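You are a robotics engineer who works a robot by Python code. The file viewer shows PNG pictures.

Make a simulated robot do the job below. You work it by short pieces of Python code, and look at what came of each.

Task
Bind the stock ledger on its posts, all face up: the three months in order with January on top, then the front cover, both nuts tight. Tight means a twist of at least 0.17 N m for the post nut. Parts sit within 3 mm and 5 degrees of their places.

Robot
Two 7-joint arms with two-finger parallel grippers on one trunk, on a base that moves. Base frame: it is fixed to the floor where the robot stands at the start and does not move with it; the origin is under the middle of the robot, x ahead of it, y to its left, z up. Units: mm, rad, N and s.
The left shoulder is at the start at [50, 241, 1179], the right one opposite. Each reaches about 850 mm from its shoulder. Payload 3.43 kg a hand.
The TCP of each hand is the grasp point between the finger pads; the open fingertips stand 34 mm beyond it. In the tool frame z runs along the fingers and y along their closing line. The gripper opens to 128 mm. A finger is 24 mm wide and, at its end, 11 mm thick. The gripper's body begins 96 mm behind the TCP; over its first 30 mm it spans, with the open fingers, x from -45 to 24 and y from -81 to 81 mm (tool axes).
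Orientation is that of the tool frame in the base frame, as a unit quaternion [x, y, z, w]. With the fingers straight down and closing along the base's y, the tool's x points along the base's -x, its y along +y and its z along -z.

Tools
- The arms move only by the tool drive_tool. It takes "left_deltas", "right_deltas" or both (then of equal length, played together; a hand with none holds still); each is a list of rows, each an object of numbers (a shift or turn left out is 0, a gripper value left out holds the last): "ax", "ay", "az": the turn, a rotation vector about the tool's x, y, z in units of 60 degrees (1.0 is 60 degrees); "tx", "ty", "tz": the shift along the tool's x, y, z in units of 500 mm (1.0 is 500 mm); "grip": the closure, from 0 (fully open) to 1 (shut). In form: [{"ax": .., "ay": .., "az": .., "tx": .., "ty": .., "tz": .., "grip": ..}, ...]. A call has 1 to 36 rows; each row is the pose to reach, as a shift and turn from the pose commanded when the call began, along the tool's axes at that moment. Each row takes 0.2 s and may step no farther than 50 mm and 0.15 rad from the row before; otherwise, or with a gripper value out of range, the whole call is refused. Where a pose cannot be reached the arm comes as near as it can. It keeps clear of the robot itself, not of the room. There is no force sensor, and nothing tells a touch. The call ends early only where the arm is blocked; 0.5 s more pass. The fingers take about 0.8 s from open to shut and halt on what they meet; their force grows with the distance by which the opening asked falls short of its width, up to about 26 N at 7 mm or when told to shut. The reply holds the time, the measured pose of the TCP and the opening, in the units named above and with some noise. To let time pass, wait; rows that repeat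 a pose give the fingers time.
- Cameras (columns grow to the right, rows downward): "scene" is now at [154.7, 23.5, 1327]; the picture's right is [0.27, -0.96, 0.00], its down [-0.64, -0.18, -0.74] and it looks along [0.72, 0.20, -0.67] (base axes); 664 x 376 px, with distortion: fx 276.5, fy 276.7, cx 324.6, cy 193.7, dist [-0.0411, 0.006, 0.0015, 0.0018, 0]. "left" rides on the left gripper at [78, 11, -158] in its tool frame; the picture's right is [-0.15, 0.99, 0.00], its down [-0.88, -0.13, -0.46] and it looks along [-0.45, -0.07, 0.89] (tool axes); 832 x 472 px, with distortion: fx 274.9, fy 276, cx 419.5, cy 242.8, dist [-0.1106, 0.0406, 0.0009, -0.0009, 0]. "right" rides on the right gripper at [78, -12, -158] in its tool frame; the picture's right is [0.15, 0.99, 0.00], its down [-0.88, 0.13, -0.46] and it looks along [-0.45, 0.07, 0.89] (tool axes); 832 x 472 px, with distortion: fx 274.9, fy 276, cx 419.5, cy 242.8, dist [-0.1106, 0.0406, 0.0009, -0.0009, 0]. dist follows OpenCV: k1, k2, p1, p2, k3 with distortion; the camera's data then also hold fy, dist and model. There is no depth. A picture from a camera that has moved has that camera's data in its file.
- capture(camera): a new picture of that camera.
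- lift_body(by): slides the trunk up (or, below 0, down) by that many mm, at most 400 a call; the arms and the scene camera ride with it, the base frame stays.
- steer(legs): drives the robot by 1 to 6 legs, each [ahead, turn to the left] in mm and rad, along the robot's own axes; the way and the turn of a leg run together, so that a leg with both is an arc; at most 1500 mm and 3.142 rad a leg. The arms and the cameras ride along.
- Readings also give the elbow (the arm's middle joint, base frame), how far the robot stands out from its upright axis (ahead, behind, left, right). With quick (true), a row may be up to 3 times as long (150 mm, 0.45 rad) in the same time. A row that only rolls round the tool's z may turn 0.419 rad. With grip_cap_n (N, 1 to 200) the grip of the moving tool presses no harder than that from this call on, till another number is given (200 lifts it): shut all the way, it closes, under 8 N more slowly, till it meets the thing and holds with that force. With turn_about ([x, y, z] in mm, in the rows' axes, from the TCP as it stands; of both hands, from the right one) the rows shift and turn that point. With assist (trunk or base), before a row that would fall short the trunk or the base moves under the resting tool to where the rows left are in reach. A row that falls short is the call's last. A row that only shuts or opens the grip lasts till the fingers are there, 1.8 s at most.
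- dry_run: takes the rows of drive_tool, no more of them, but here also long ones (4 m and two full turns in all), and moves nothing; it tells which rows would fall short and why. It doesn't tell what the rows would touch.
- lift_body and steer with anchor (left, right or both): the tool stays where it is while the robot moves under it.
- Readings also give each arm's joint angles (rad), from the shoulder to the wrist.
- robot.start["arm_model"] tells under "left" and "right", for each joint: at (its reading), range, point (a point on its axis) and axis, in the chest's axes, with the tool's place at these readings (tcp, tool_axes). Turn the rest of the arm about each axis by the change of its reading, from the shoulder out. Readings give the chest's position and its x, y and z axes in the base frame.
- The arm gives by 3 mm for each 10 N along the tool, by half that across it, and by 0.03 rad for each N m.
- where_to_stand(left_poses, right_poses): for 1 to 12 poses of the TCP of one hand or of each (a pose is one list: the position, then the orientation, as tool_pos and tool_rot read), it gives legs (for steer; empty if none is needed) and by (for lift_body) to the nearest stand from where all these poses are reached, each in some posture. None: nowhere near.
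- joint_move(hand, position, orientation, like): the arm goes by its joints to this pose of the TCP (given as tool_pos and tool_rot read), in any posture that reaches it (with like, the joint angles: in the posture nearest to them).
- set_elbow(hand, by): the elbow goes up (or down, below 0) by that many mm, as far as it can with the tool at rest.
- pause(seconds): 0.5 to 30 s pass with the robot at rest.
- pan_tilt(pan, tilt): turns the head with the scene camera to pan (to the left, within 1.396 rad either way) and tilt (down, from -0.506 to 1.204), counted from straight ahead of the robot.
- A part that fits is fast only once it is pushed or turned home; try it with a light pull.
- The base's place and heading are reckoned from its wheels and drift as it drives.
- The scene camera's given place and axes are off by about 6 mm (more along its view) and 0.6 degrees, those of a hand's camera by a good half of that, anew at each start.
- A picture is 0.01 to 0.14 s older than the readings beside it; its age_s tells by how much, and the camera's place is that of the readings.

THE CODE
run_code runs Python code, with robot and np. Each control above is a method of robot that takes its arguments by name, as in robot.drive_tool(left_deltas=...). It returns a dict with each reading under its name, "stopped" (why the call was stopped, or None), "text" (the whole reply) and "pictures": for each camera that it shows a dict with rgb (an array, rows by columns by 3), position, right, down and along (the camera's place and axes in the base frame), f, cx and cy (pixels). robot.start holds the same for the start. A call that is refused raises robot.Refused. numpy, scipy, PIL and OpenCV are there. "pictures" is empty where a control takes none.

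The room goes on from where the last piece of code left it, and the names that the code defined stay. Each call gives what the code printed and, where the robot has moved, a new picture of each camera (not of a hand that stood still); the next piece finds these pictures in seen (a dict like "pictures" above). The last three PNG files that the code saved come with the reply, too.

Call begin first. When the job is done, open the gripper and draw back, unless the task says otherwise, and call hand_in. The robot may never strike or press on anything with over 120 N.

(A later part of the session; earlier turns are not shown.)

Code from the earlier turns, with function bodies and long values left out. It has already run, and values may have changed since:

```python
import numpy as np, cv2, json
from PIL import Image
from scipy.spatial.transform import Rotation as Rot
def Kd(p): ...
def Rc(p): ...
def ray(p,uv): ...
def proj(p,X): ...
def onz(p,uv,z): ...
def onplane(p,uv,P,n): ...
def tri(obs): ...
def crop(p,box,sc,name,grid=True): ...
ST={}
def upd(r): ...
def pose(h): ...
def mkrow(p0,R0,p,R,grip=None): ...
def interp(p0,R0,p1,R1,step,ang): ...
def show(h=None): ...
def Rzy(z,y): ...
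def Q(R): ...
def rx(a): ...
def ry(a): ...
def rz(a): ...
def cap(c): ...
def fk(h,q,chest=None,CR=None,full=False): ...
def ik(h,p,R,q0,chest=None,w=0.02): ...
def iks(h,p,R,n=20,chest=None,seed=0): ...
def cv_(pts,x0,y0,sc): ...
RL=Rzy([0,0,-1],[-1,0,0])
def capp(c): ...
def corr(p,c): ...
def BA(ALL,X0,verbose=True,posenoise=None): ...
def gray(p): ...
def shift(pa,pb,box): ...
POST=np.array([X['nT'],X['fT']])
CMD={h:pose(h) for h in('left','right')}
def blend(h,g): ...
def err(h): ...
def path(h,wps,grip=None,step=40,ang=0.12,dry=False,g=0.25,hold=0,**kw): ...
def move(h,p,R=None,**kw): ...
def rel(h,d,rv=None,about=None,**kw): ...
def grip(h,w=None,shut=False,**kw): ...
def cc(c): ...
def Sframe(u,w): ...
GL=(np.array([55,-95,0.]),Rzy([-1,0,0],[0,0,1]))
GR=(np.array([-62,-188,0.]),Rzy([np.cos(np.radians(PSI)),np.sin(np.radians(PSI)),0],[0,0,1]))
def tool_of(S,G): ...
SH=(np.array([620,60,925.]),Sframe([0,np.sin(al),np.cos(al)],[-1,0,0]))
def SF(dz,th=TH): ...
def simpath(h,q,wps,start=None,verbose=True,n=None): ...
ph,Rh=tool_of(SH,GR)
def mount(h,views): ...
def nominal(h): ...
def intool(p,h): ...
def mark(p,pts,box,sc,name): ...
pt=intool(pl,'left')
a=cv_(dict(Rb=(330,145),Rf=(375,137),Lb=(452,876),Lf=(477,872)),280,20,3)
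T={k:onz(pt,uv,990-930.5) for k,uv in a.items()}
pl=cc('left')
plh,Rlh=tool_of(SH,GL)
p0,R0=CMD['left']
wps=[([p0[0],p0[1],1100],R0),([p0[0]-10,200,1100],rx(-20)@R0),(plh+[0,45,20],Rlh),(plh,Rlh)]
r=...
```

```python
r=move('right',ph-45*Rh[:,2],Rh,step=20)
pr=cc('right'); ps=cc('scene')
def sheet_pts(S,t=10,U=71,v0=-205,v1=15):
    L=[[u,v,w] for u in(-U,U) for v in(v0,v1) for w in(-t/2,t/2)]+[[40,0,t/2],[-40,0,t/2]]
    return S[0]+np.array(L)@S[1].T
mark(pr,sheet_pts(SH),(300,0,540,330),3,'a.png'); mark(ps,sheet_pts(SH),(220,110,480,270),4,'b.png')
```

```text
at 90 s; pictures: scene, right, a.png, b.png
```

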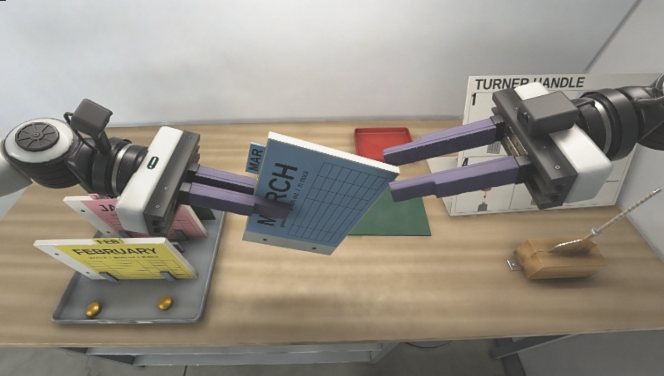

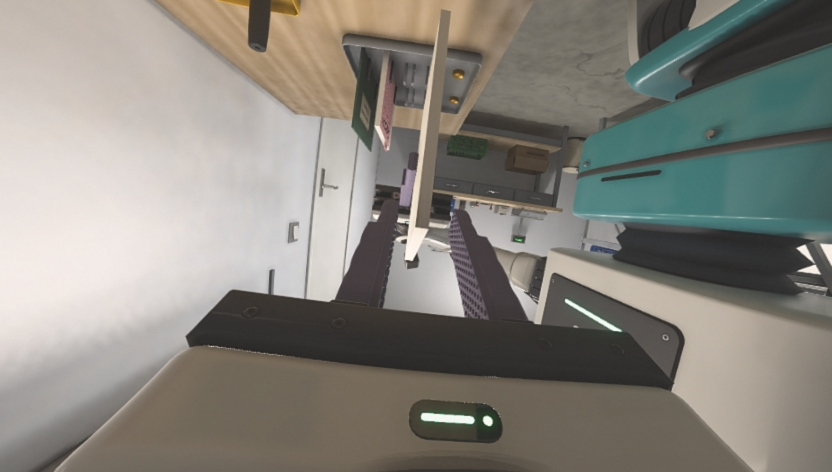

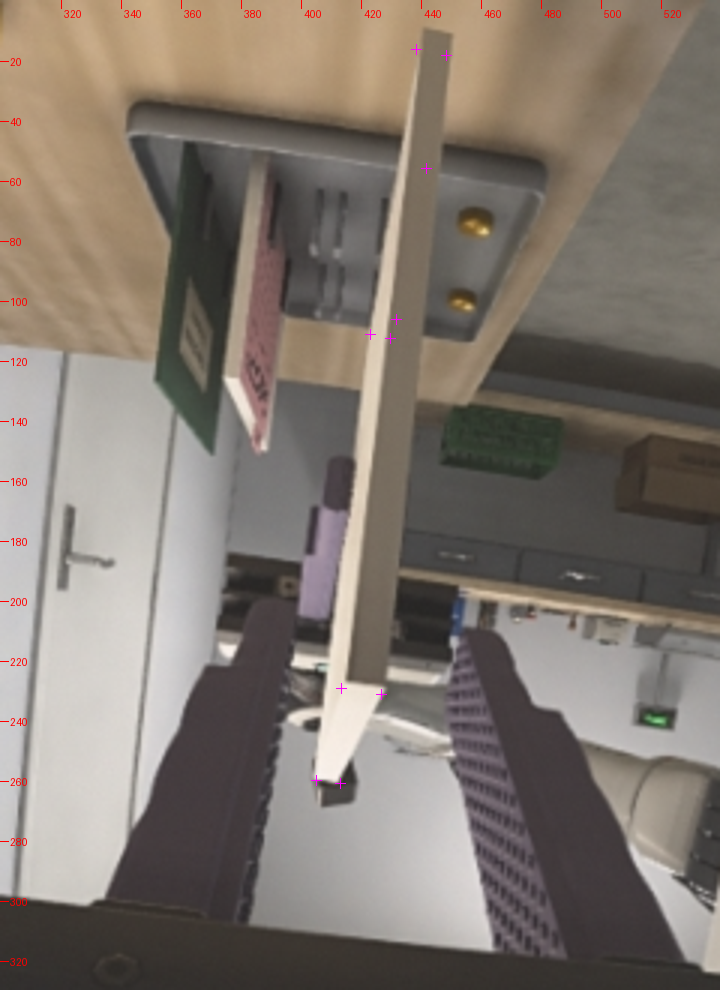

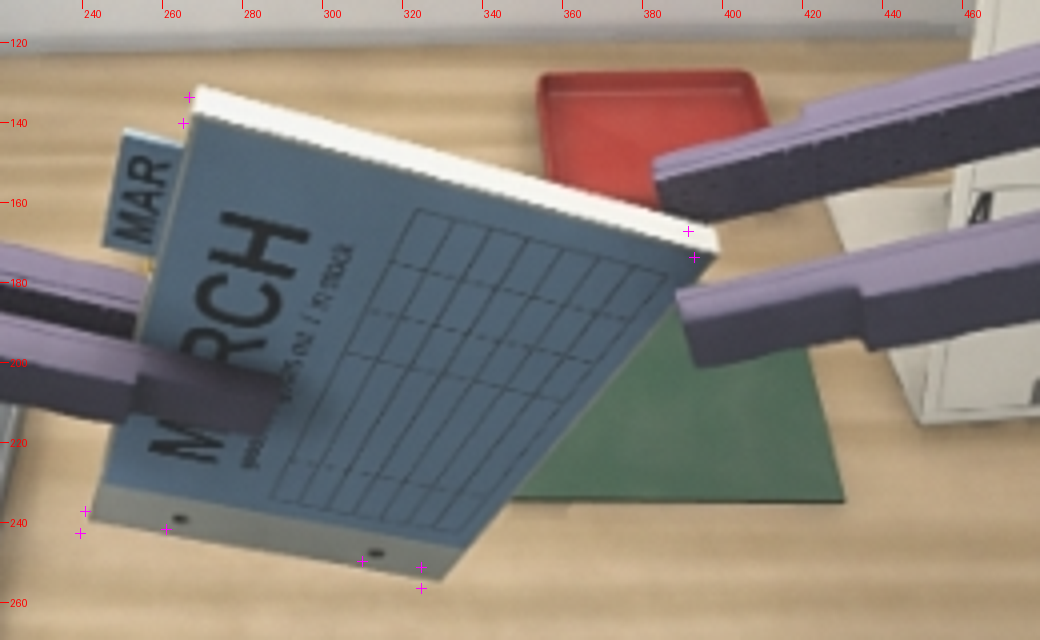

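```python
pt=intool(pr,'right')
def thick_pt(p,uva,uvb,t=10.0):
    # two rays to corners separated by t along tool y
    o,a=ray(p,uva); _,b=ray(p,uvb)
    sol=np.linalg.lstsq(np.array([-a,b]).T,np.array([0,t,0.]),rcond=None)[0]
    return o+(a*sol[0]+b*sol[1])/2
f=lambda x,y:(300+x/3-.5,y/3-.5)
for A_,B_ in [((347,681),(386,687)),((424,28),(453,34)),((317,777),(341,780))]:
    print(thick_pt(pt,f(*A_),f(*B_)))
pc,Rcm=CMD['right']
E=(sheet_pts(SH,U=73)-pc)@Rcm
print(E)
for (A_,B_),i in zip([((347,681),(386,687)),((424,28),(453,34)),((317,777),(341,780))],(0,2,4)):
    o=pt['position']; d=np.linalg.norm(E[i]-o)
    print([ (o+ray(pt,f(*uv))[1]*d) for uv in (A_,B_)])
```

```text
[-5.552 -0.334 32.369]
[171.795  -0.041 180.774]
[-95.141  -1.912 135.794]
[[ -5.595  -5.357  25.551]
 [ -5.598   4.643  25.553]
 [162.871  -5.337 167.039]
 [162.868   4.663 167.041]
 [-99.492  -5.407 137.351]
 [-99.495   4.593 137.353]
 [ 68.974  -5.387 278.84 ]
 [ 68.972   4.613 278.842]
 [ 78.708   4.623 243.925]
 [130.159   4.651 182.664]]
[array([-2.963, -5.6  , 26.737]), array([-2.902,  4.038, 26.056])]
[array([167.725,  -5.452, 165.738]), array([167.463,   4.081, 165.409])]
[array([-96.957,  -6.834, 138.898]), array([-96.789,   3.253, 138.571])]
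at 90 s; pictures: none, as the robot has not moved
```

```python
r=move('right',ph+Rh@[0,-0.5,-3],Rh,step=15,g=0)
grip('right',shut=True); pr0=cc('right')
grip('left',45); pr1=cc('right')
r=move('left',plh-85*Rlh[:,2],Rlh,step=25); show()
pr2=cc('right')
Image.fromarray(np.hstack([q['rgb'][:330,340:520] for q in(pr0,pr1,pr2)])).resize((1350,825),Image.BICUBIC).save('a.png')
```

```text
right grip width 9.7 None
left grip width 44.7 None
left [ 619.8  159.1 1063.5] z [-0.001 -0.939 -0.344] y [-1.    -0.001  0.004] w 44.7 q [1.501, 1.44, -1.635, 2.086, 2.707, -0.922, 1.707] el [369.5, 545.4, 1178.4]
right [ 621.5  -64.3 1079.3] z [-0.002  0.937 -0.35 ] y [-1.    -0.002 -0.002] w 9.7 q [1.693, 1.19, -1.794, 2.178, -0.483, 0.621, 1.885] el [440.2, -523.2, 1195.1]
clock 94.3 stopped None chest [258.2, -0.4, 1184.5] base [260.5, -3.6, -0.002]
at 94 s; pictures: scene, right, left, a.png
```

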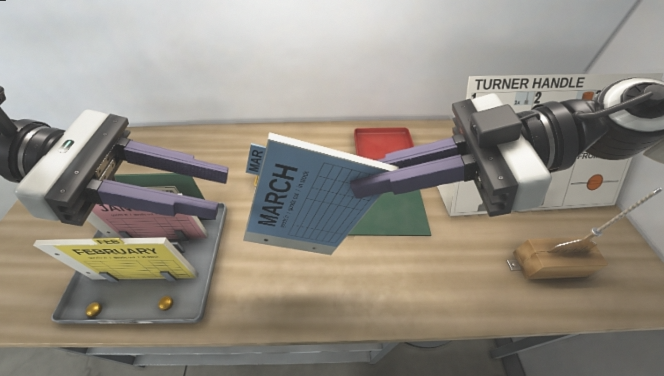

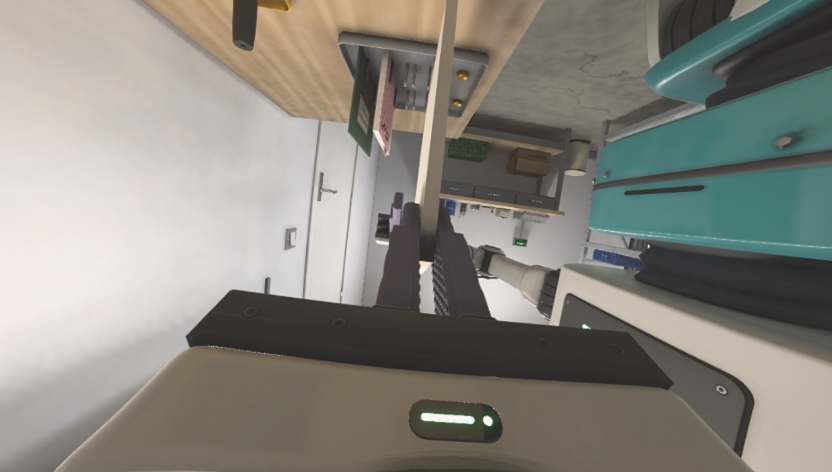

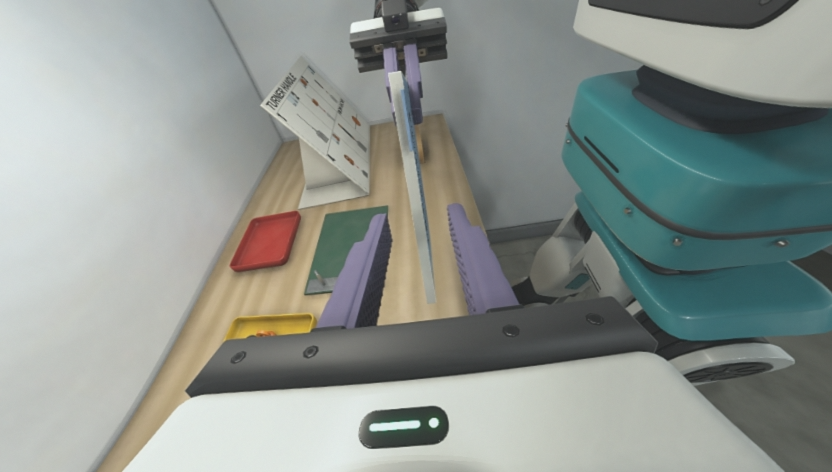

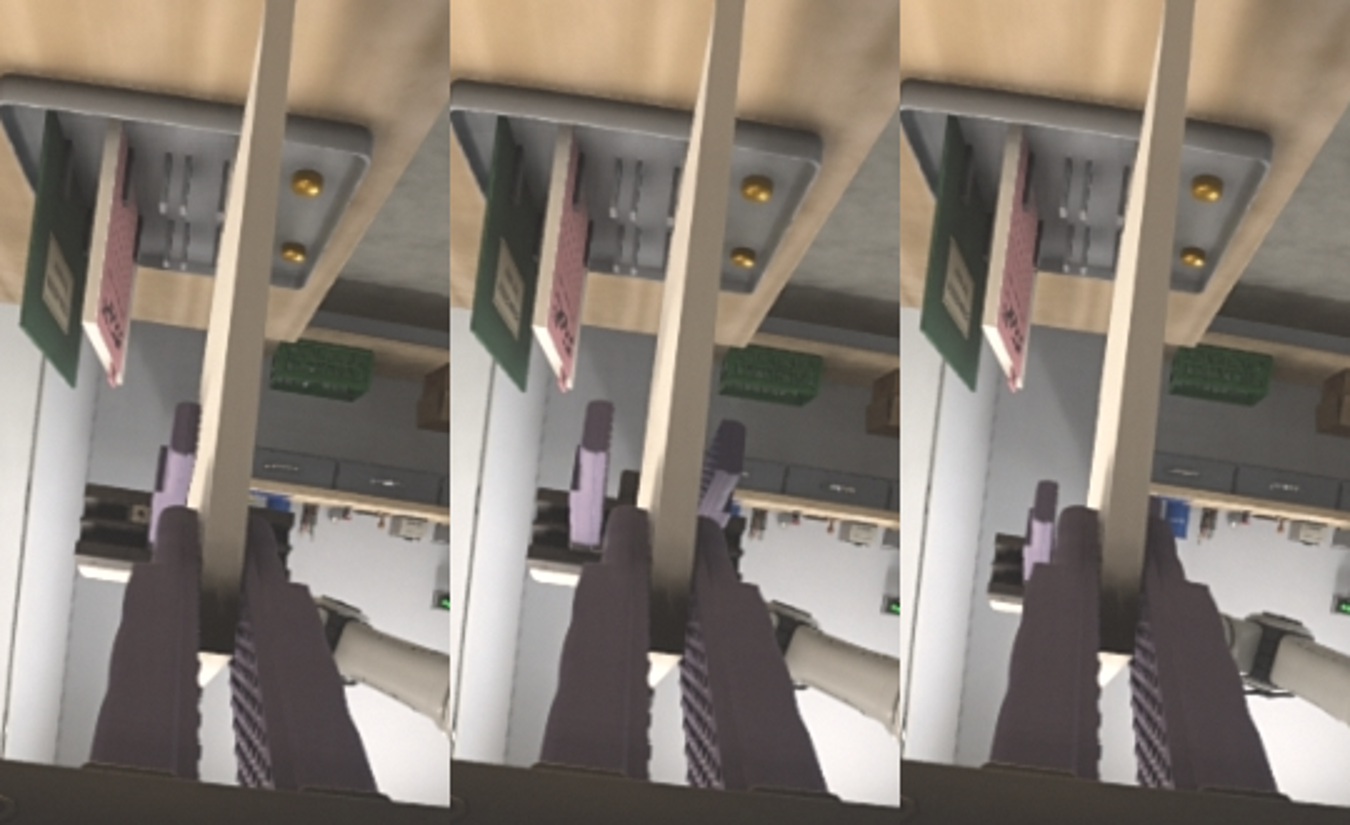

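```python
def sheet_of(T,G): 
    R=T[1]@G[1].T; return T[0]-R@G[0],R
def sweep(h,wps,G):
    pc,Rcur=CMD[h]
    for p,R in wps:
        for pp,RR in interp(pc,Rcur,p,R,60,0.25):
            P=sheet_pts(sheet_of((pp,RR),G),U=78); print(P.min(0).round(),P.max(0).round(),'wrist',(pp-236*RR[:,2]).round())
        pc,Rcur=np.array(p,float),R
r=move('left',[680,290,1080],rx(-20)@RL); show('left')
pf,Rf=tool_of(SF(5,8),GR)
wpsR=[(pf+[-20,40,140],Rf),(pf+[0,0,40],Rf)]
sweep('right',wpsR,GR); r=path('right',wpsR,dry=True)
```

```text
left [ 678.4  291.8 1079. ] z [ 0.    -0.343 -0.939] y [-1.  0.  0.] w 44.7 q [1.943, 1.215, -1.648, 1.81, 2.047, -1.593, 2.225] el [430.9, 522.6, 1226.2]
clock 96.4 stopped None chest [258.6, 0.6, 1181.7] base [260.5, -3.6, -0.002]
[ 605. -101.  883.] [ 663.  137. 1146.] wrist [ 614. -306. 1129.]
[ 599. -115.  886.] [ 701.  134. 1142.] wrist [ 603. -321. 1100.]
[ 599. -128.  894.] [ 736.  128. 1132.] wrist [ 590. -330. 1073.]
[ 605. -141.  905.] [ 769.  118. 1117.] wrist [ 575. -335. 1052.]
[ 618. -153.  920.] [ 797.  102. 1095.] wrist [ 560. -336. 1036.]
[ 637. -165.  935.] [ 821.   83. 1069.] wrist [ 547. -333. 1025.]
[ 663. -176.  951.] [ 839.   59. 1039.] wrist [ 536. -327. 1020.]
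[ 694. -187.  965.] [ 850.   32. 1006.] wrist [ 529. -320. 1020.]
[ 704. -207.  915.] [860.  12. 956.] wrist [ 539. -340.  970.]
[ 714. -227.  865.] [870.  -8. 906.] wrist [ 549. -360.  920.]
every row is in reach
at 96 s; pictures: scene, left
```

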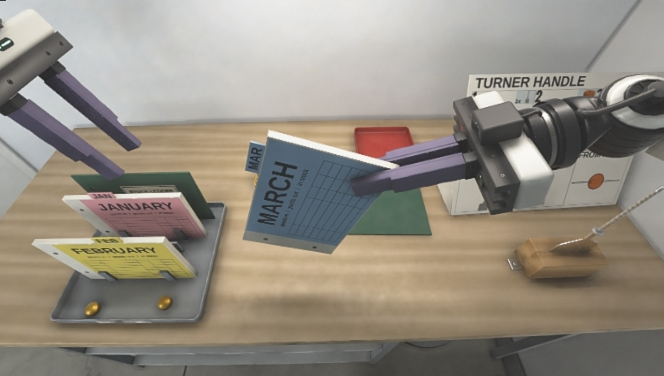

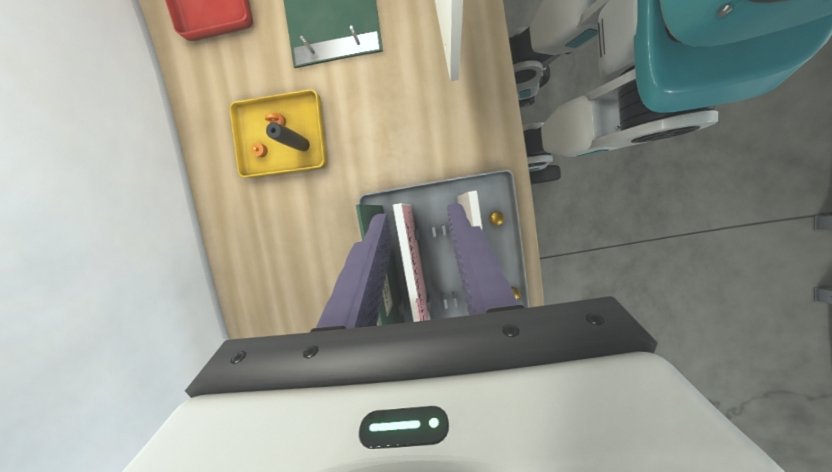

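```python
r=path('right',[(pf+[-20,30,140],Rf),(pf+[0,0,60],Rf)],step=30,ang=0.1); 
r=move('right',pf+[0,-22,25],Rf,step=15); show('right'); print(err('right'))
RO=rx(-12)@RL; PO=np.array([800,50,848.])
wl=[(np.array([770,110,1030.]),RO),(PO+[0,0,90],RO),(PO,RO)]
r=path('left',wl,dry=True)
if 'every row' in r['text']:
    r=path('left',wl[:2],grip=1-12/128); r=move('left',PO,RO,step=25); show(); print(err('left'),err('right'))
    robot.pause(seconds=0.5); pl=cc('left'); pr=cc('right')
    S=sheet_of(CMD['right'],GR)
    mark(pl,np.vstack([sheet_pts(S,U=73),POST]),(280,40,560,240),4.5,'a.png'); mark(pr,np.vstack([sheet_pts(S,U=73),POST]),(340,0,500,140),6,'b.png')
```

```text
right [ 732.2 -232.7  882.2] z [ 0.765  0.637 -0.096] y [0.002 0.147 0.989] w 9.7 q [0.686, 1.271, -1.539, 1.857, 1.162, 0.583, 1.328] el [375.3, -532.0, 1099.8]
clock 102.8 stopped None chest [257.7, 0.5, 1185.7] base [260.5, -3.6, -0.002]
(array([ 1.556, -0.861, -1.042]), array([-0.006,  0.001,  0.001]))
every row is in reach
left [800.3  48.1 846.5] z [-0.    -0.205 -0.979] y [-1.     0.003 -0.   ] w 12.1 q [1.484, 0.307, -1.803, 1.22, 1.717, -1.138, 2.443] el [610.1, 314.7, 1159.8]
right [ 732.5 -232.6  882.6] z [ 0.766  0.635 -0.099] y [0.006 0.147 0.989] w 9.7 q [0.716, 1.267, -1.576, 1.855, 1.178, 0.592, 1.323] el [380.2, -530.8, 1105.0]
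clock 106.3 stopped None chest [259.0, 0.5, 1189.1] base [260.5, -3.6, -0.002]
(array([ 0.225, -1.425, -1.125]), array([ 0.002, -0.   , -0.002])) (array([ 1.856, -0.761, -0.642]), array([-0.005,  0.006, -0.001]))
at 107 s; pictures: scene, right, left, a.png, b.png
```

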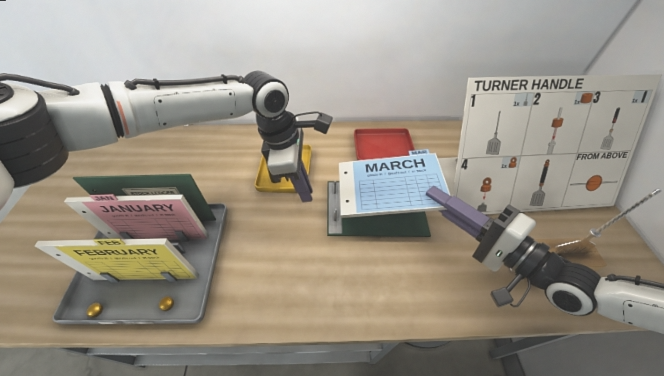

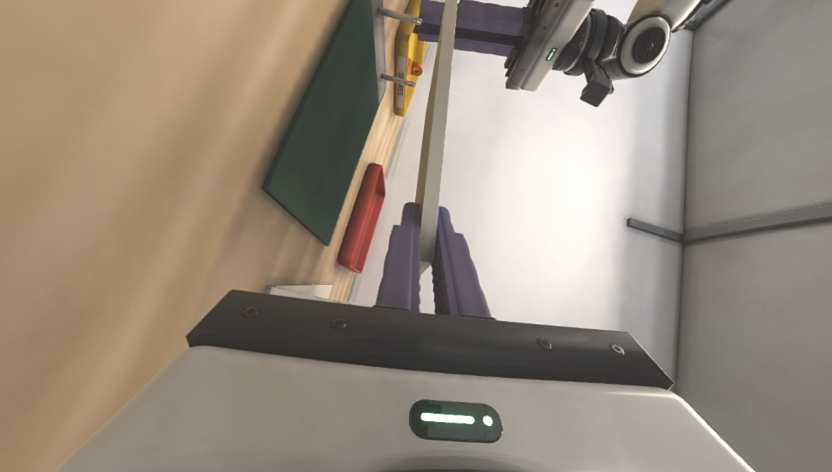

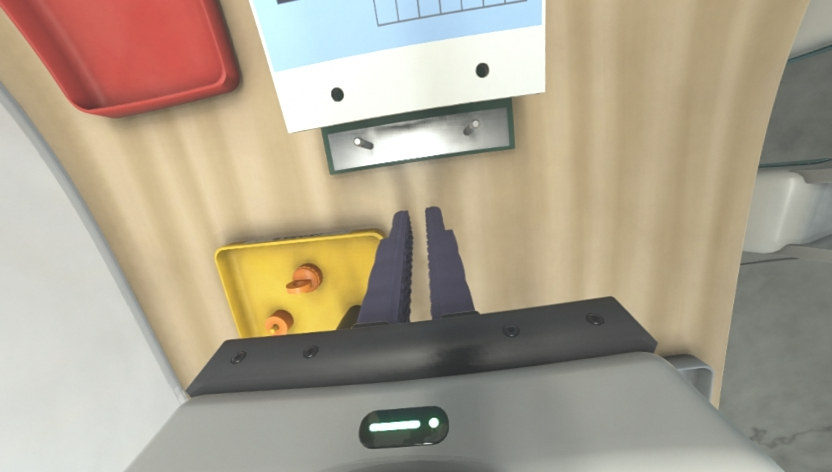

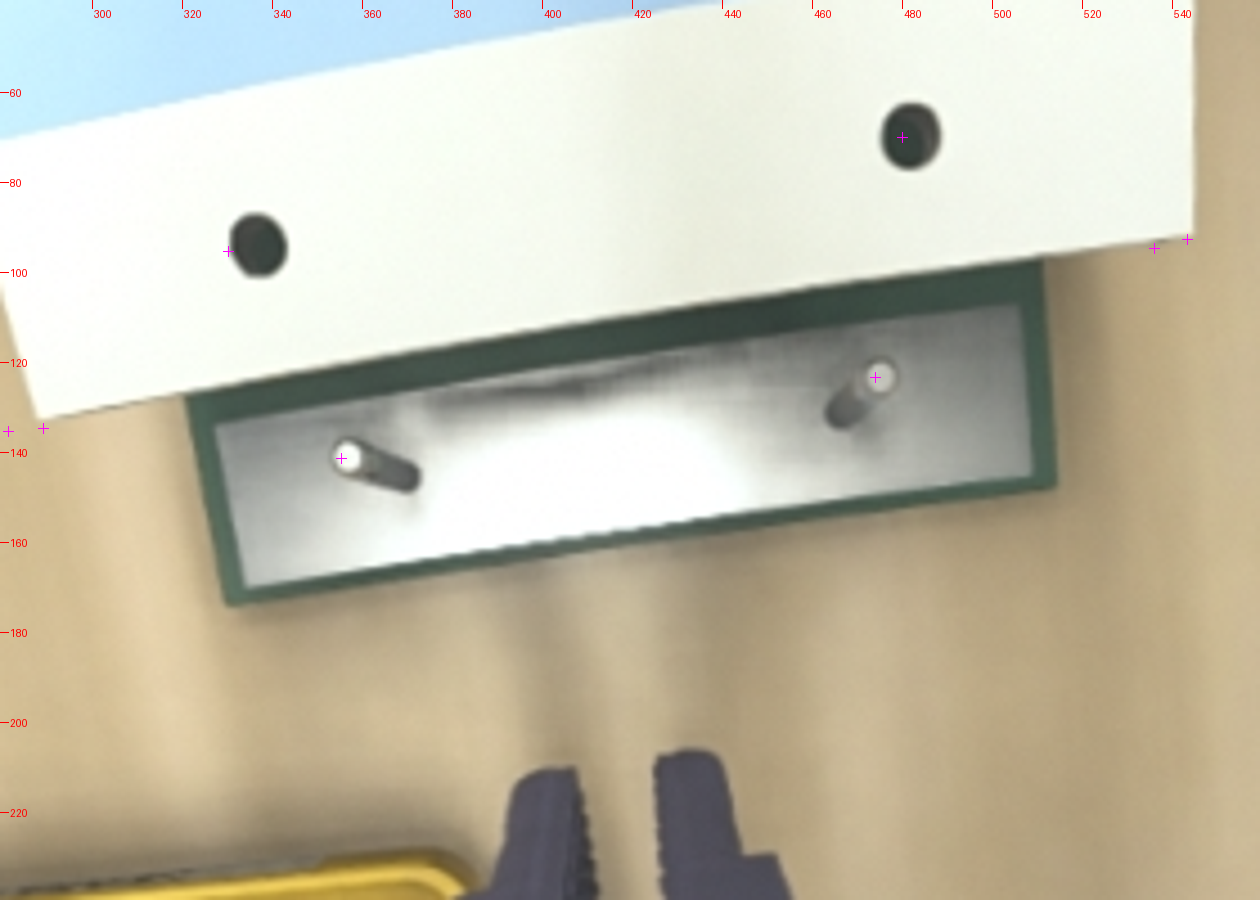

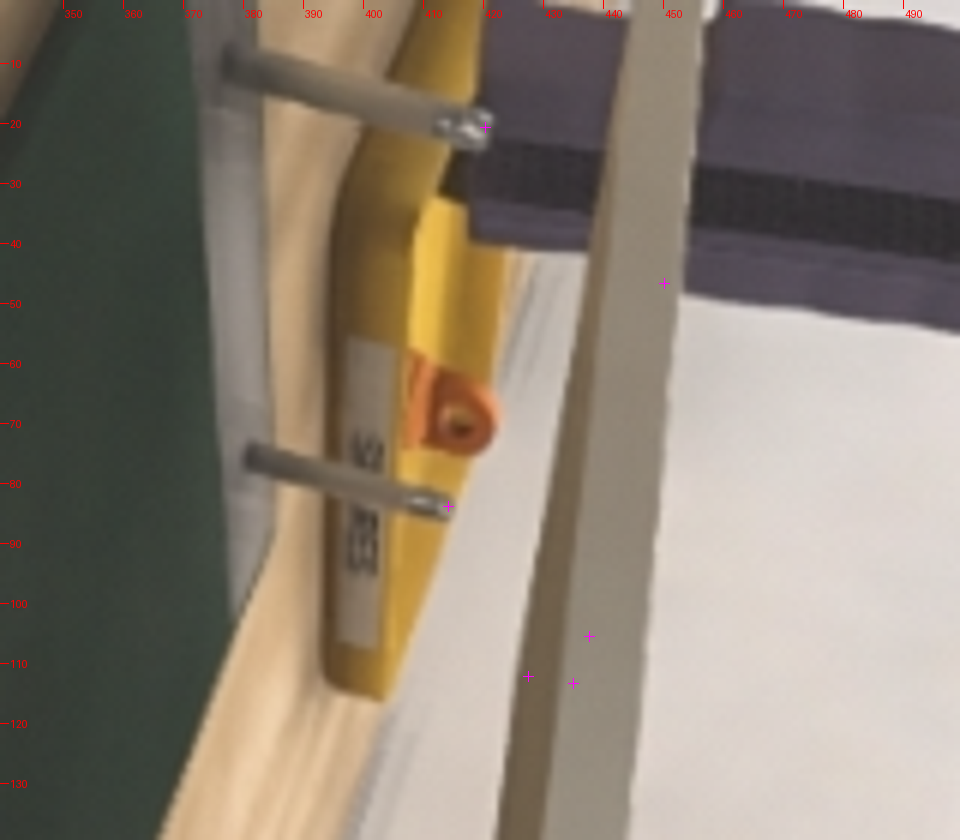

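```python
def blob(p,uv,rad=11,dark=True,thr=None):
    g=gray(p); u,v=int(round(uv[0])),int(round(uv[1])); w=g[v-rad:v+rad+1,u-rad:u+rad+1]
    S=8; w=cv2.resize(w,None,fx=S,fy=S,interpolation=cv2.INTER_CUBIC)
    if not dark: w=255-w
    b=np.median(np.r_[w[0],w[-1],w[:,0],w[:,-1]]); t=thr if thr is not None else (b+np.percentile(w,3))/2
    m=(w<t).astype(np.uint8); cs,_=cv2.findContours(m,cv2.RETR_EXTERNAL,cv2.CHAIN_APPROX_NONE)
    c=max(cs,key=cv2.contourArea); c=cv2.convexHull(c); M=cv2.moments(c)
    return np.array([u-rad+(M['m10']/M['m00']+.5)/S-.5,v-rad+(M['m01']/M['m00']+.5)/S-.5]),2*np.sqrt(M['m00']/np.pi)/S
def pair(p,uva,uvb,d=80.):
    f=lambda z:np.linalg.norm(onz(p,uva,z)-onz(p,uvb,z))-d
    from scipy.optimize import brentq
    z=brentq(f,700,950); return np.array([onz(p,uva,z),onz(p,uvb,z)])
hn,dn=blob(pl,(482,70)); hf,df=blob(pl,(337,94)); print(hn,dn,hf,df)
tn=(280+880/4.5-.5,40+376/4.5-.5); tf=(280+348/4.5-.5,40+456/4.5-.5)
H=pair(pl,hn,hf); T=pair(pl,tn,tf); print(H,T)
print('pred',sheet_pts(S)[-2:]); print('hole dia',dn*np.linalg.norm(onz(pl,hn+[.5,0],H[0,2])-onz(pl,hn-[.5,0],H[0,2])))
print('corners',onplane(pl,(280+1193/4.5-.5,40+234/4.5-.5),H[0],S[1][:,2]),onplane(pl,(280+37/4.5-.5,40+419/4.5-.5),H[0],S[1][:,2]))
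REF=pl; REFt=(np.array(tn),np.array(tf))
crop(pl,(340,125,380,160),14,'a.png'); crop(pl,(455,108,495,143),14,'b.png')
```

```text
[481.928  69.785] 13.929099856522088 [336.924  94.076] 13.314231673383999
[[750.326 -46.576 856.044]
 [830.326 -46.586 856.044]] [[751.33  -23.665 824.366]
 [831.329 -24.166 824.366]]
pred [[832.556 -44.973 861.613]
 [752.556 -45.006 861.648]]
hole dia 7.495257198161637
corners [716.402 -31.814 853.952] [864.087 -31.99  853.92 ]
at 107 s; pictures: a.png, b.png
```

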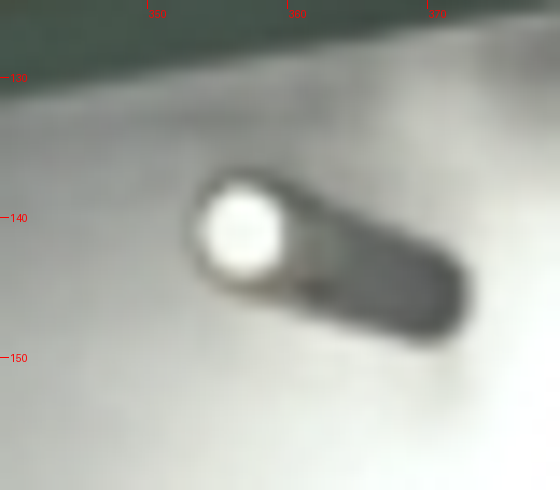

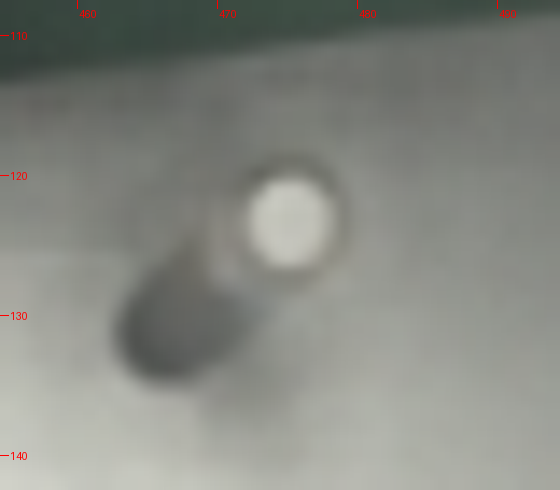

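```python
def setref(p,tn,tf):
    global REF,TIP
    REF=p; TIP=pair(p,tn,tf); print('tips',TIP)
setref(pl,(475.3,123.36),(356.86,141.0))
BG=[(215,225,330,335),(60,10,230,125)]
def measure(guess,t=10.,tilt=8.5,dark=True,rad=11):
    p=cc('left'); sh=[shift(REF,p,b) for b in BG]; s=np.mean(sh,0)
    uv=proj(REF,guess)+s
    hn,dn=blob(p,uv[0],rad,dark); hf,df=blob(p,uv[1],rad,dark)
    H=pair(REF,hn-s,hf-s); n=np.array([0,np.sin(np.radians(tilt)),np.cos(np.radians(tilt))])
    M=H-n*t/2; e=TIP-M
    yaw=np.arctan2(*(TIP[1]-TIP[0])[[1,0]])-np.arctan2(*(H[1]-H[0])[[1,0]])
    print('bg',sh,'dia',round(dn,1),round(df,1),'err mid',e[:,:2].mean(0),'yaw',round(yaw,4),'gap',round((H-n*t)[0,2]-TIP[0,2],1))
    return p,H,e.mean(0),yaw,(H-n*t)[0,2]-TIP[0,2]
def servo(H,e,yaw,dz):
    d=np.array([e[0],e[1],dz]); c=H.mean(0)
    rel('right',d,[0,0,yaw],about=c,step=10); robot.pause(seconds=0.5)
    return c+d+(H-c)@Rot.from_rotvec([0,0,yaw]).as_matrix().T
p,H,e,yaw,gap=measure(H)
G=servo(H,e,yaw,8-gap)
p,H,e,yaw,gap=measure(G)
G=servo(H,e,yaw,4-gap)
p,H,e,yaw,gap=measure(G)
def look(p):
    crop(p,(320,95,515,165),6.5,'a.png'); q=cc('right'); crop(q,(370,0,490,110),7,'b.png')
look(p)
```

```text
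tips [[751.254 -23.41  824.709]
 [831.251 -24.013 824.709]]
bg [array([-0.013, -0.02 ], dtype=float32), array([-0.026, -0.01 ], dtype=float32)] dia 13.9 13.3 err mid [ 0.939 23.604] yaw -0.0074 gap 21.4
bg [array([ 0.072, -0.115], dtype=float32), array([ 0.19 , -0.084], dtype=float32)] dia 12.1 11.8 err mid [-1.304  0.593] yaw 0.0029 gap 9.2
bg [array([ 0.095, -0.085], dtype=float32), array([0.223, 0.002], dtype=float32)] dia 11.8 11.3 err mid [-0.447 -0.325] yaw 0.0033 gap 4.7
at 109 s; pictures: scene, right, a.png, b.png
```

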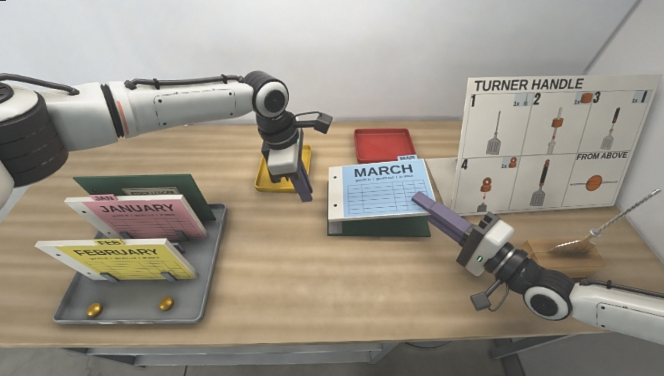

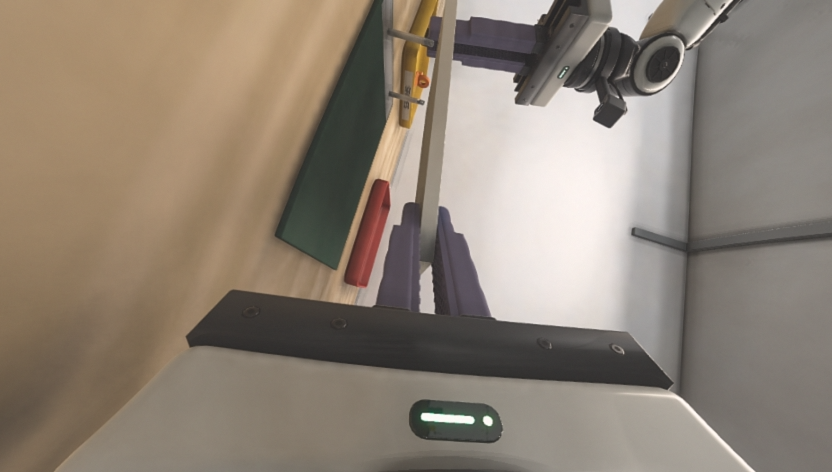

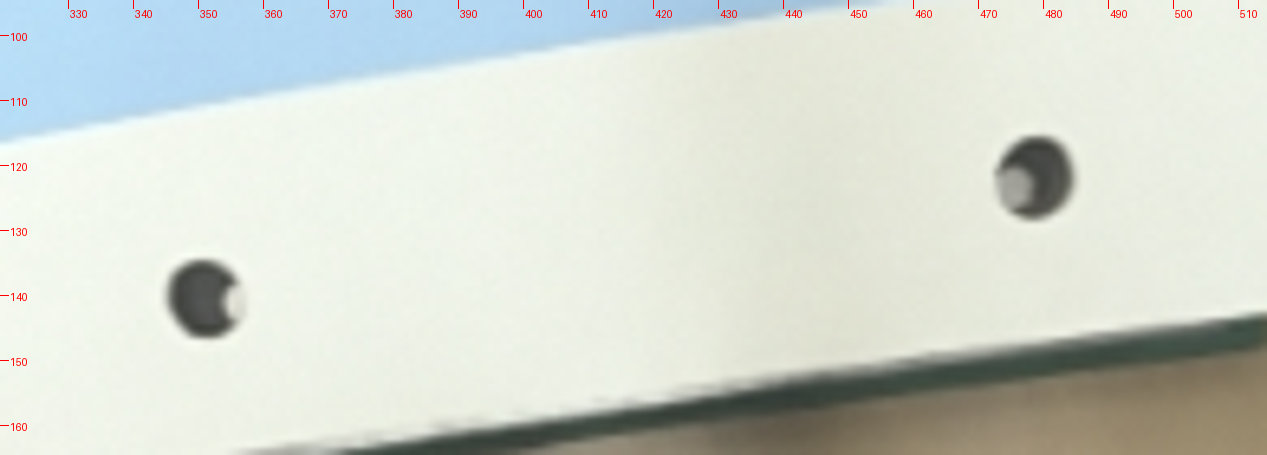

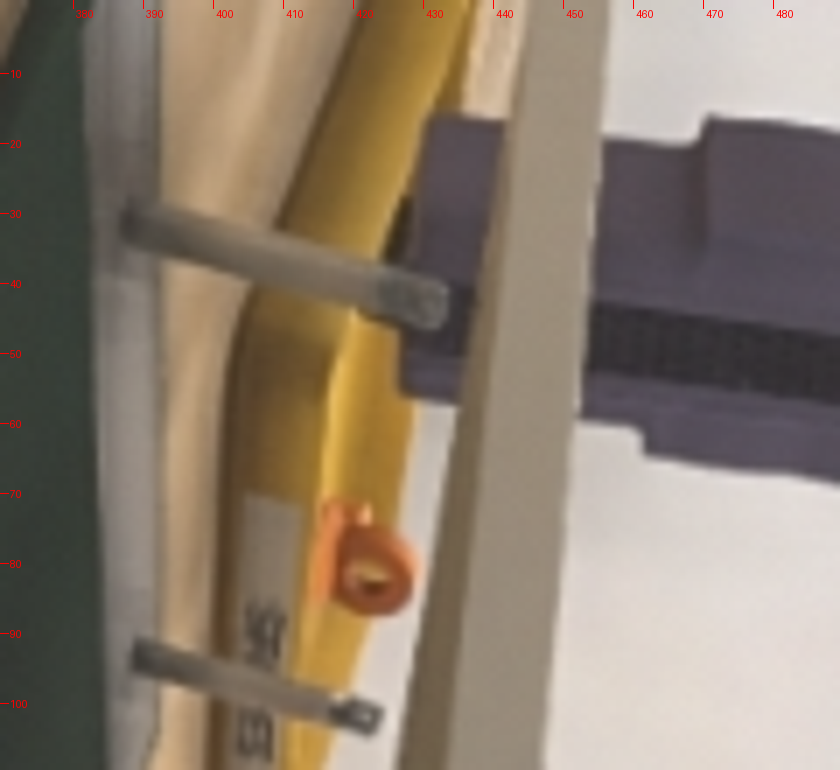

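```python
G=servo(H,e*[0.7,1,1],yaw*0.7,-2.5)
rel('right',[0,0,-8],step=2); robot.pause(seconds=0.5)
p,H,e,yaw,gap=measure(G-[0,0,8]); look(p); print(err('right')); show('right')
```

```text
bg [array([ 0.105, -0.087], dtype=float32), array([ 0.221, -0.044], dtype=float32)] dia 11.1 11.1 err mid [ 1.274 -0.603] yaw -0.0038 gap -5.9
(array([ 0.757, -0.662, -0.719]), array([-0.001,  0.005,  0.001]))
right [ 730.3 -208.5  853.4] z [ 0.766  0.635 -0.096] y [0.006 0.142 0.99 ] w 9.7 q [0.654, 1.164, -1.562, 1.799, 1.23, 0.614, 1.223] el [392.2, -517.7, 1073.2]
clock 111.5 stopped None chest [259.1, 0.5, 1189.0] base [260.5, -3.6, -0.002]
at 112 s; pictures: scene, right, a.png, b.png
```

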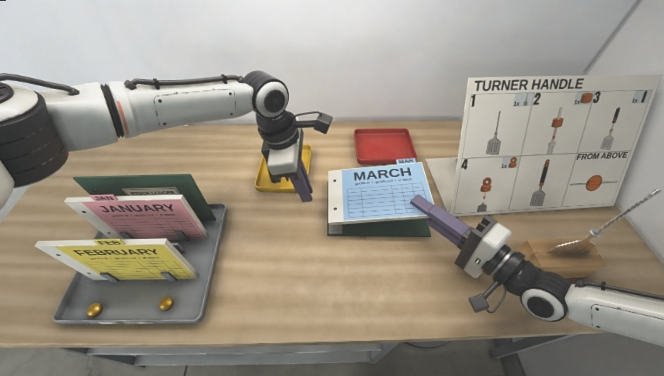

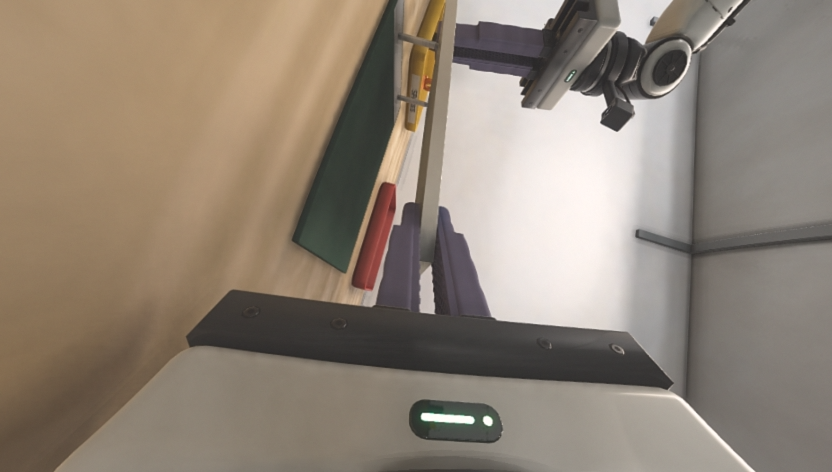

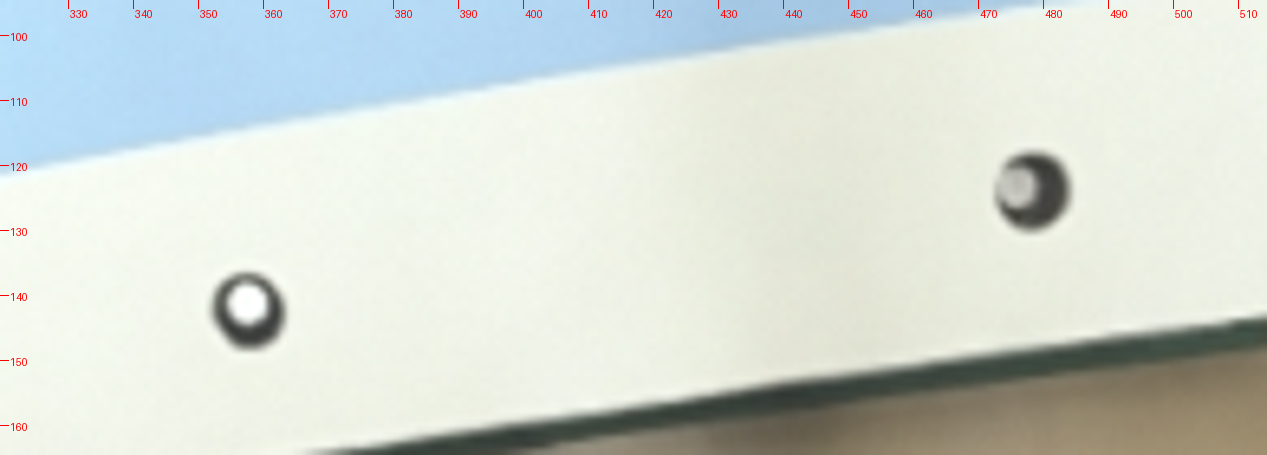

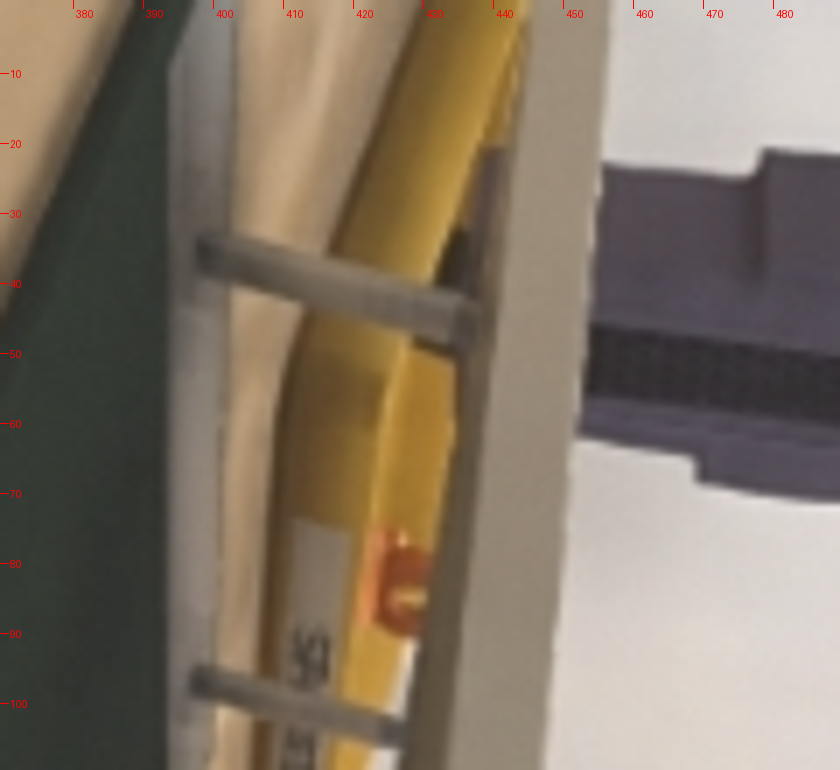

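```python
rel('right',[0.9,-0.3,-8],step=2); robot.pause(seconds=0.5); pa=cc('left'); print(err('right')); show('right')
def slowopen(h,w0,w1,n):
    r=upd(robot.drive_tool(**{h+'_deltas':[dict(grip=float(1-w/128)) for w in np.linspace(w0,w1,n)]})); print(ST[h+'_grip_width'],r['stopped'])
slowopen('right',14,74,10)
robot.pause(seconds=0.5); pb=cc('left')
crop(pa,(280,60,560,220),4.5,'a.png'); crop(pb,(280,60,560,220),4.5,'b.png')
```

```text
(array([0.157, 1.638, 0.281]), array([ 0.005,  0.005, -0.003]))
right [ 730.6 -206.5  846.4] z [ 0.769  0.633 -0.092] y [0.006 0.136 0.991] w 9.7 q [0.641, 1.145, -1.566, 1.773, 1.225, 0.634, 1.225] el [394.6, -516.1, 1073.2]
clock 113.3 stopped None chest [258.9, 0.4, 1189.0] base [260.5, -3.6, -0.002]
74.5 None
at 118 s; pictures: scene, right, a.png, b.png
```

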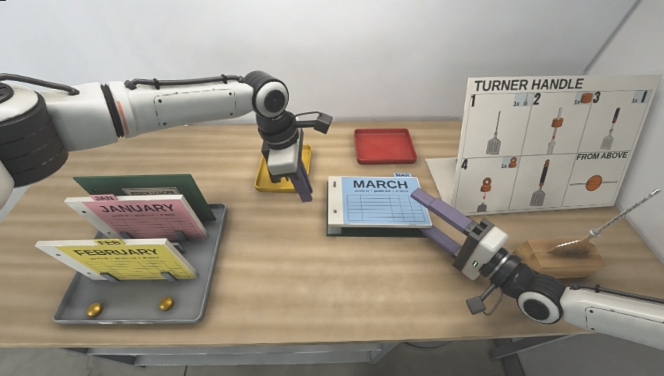

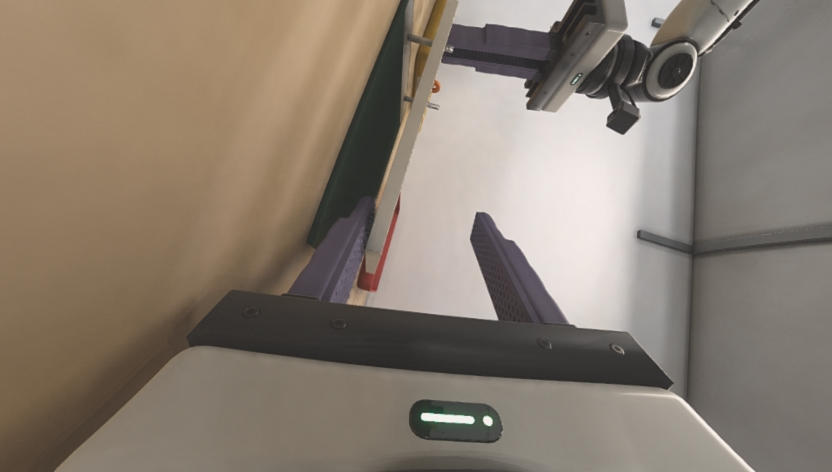

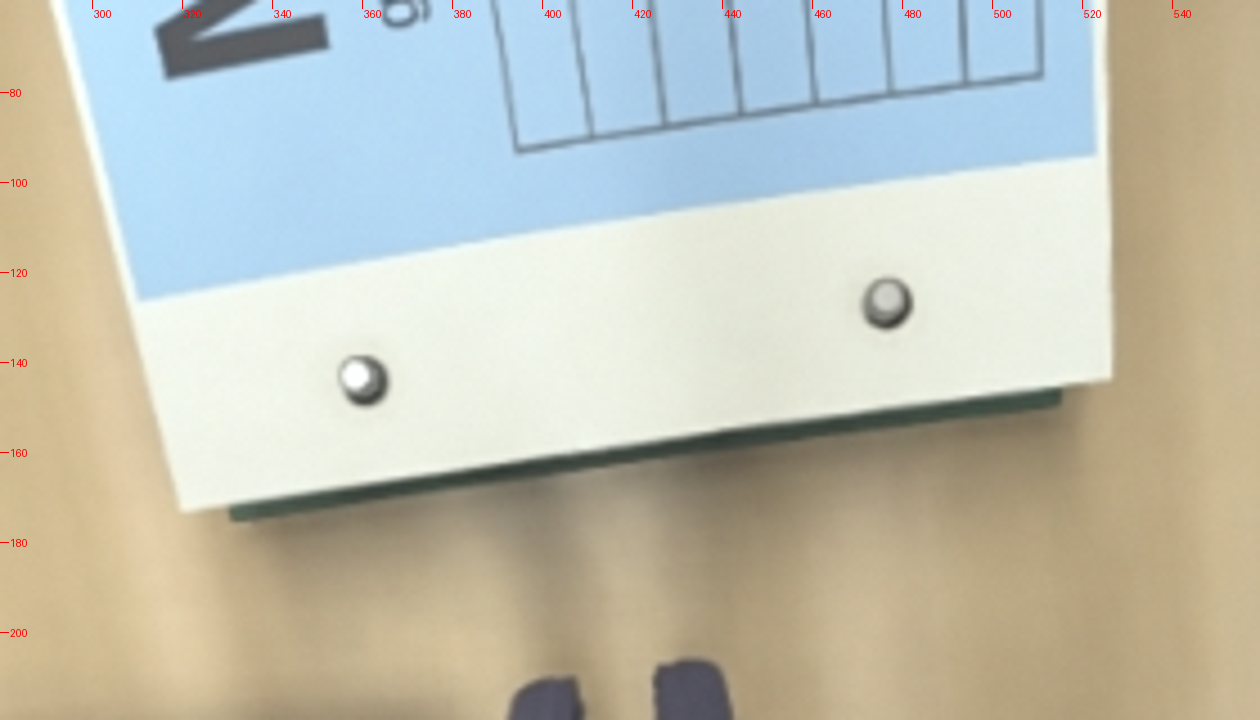

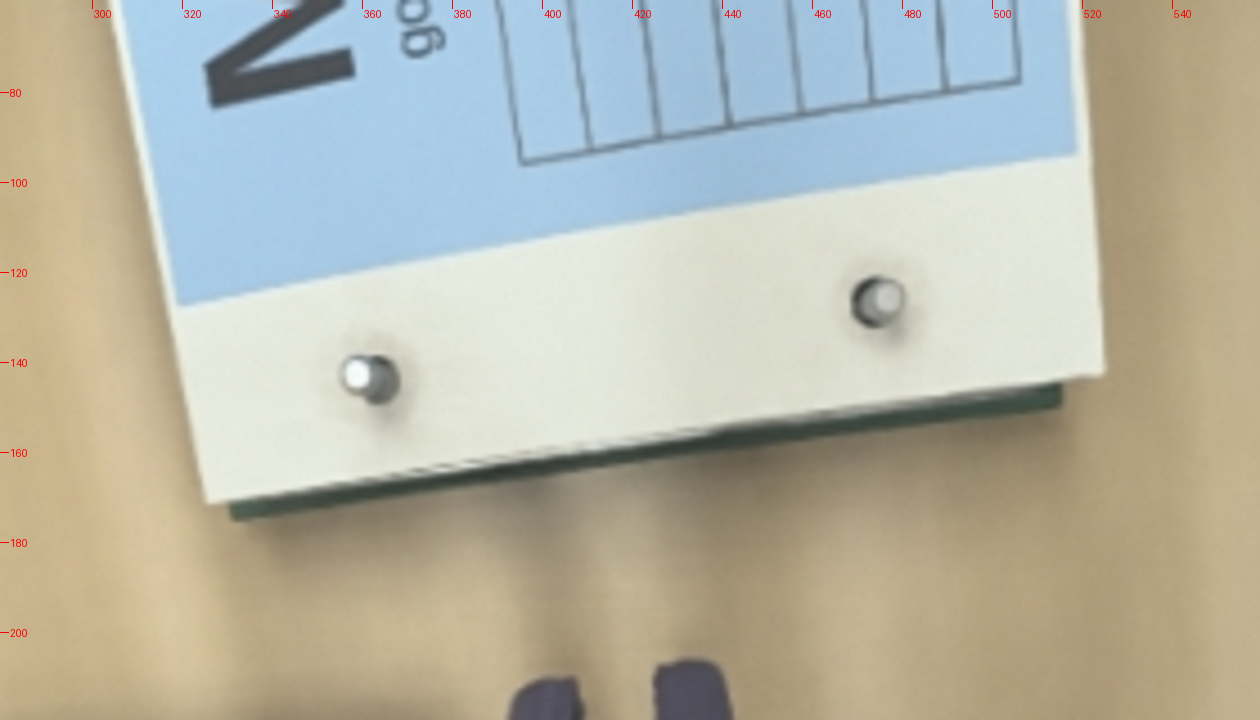

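```python
print([shift(REF,pb,b) for b in BG])
rel('right',[-58,-22,0],step=5); robot.pause(seconds=0.5); pb=cc('left'); print([shift(REF,pb,b) for b in BG])
crop(pb,(280,60,560,220),4.5,'a.png'); q=cc('right'); crop(q,(280,0,520,300),3,'b.png')
```

```text
[array([ 0.1  , -0.124], dtype=float32), array([0.214, 0.004], dtype=float32)]
[array([ 0.034, -0.146], dtype=float32), array([ 0.195, -0.017], dtype=float32)]
at 121 s; pictures: scene, right, a.png, b.png
```

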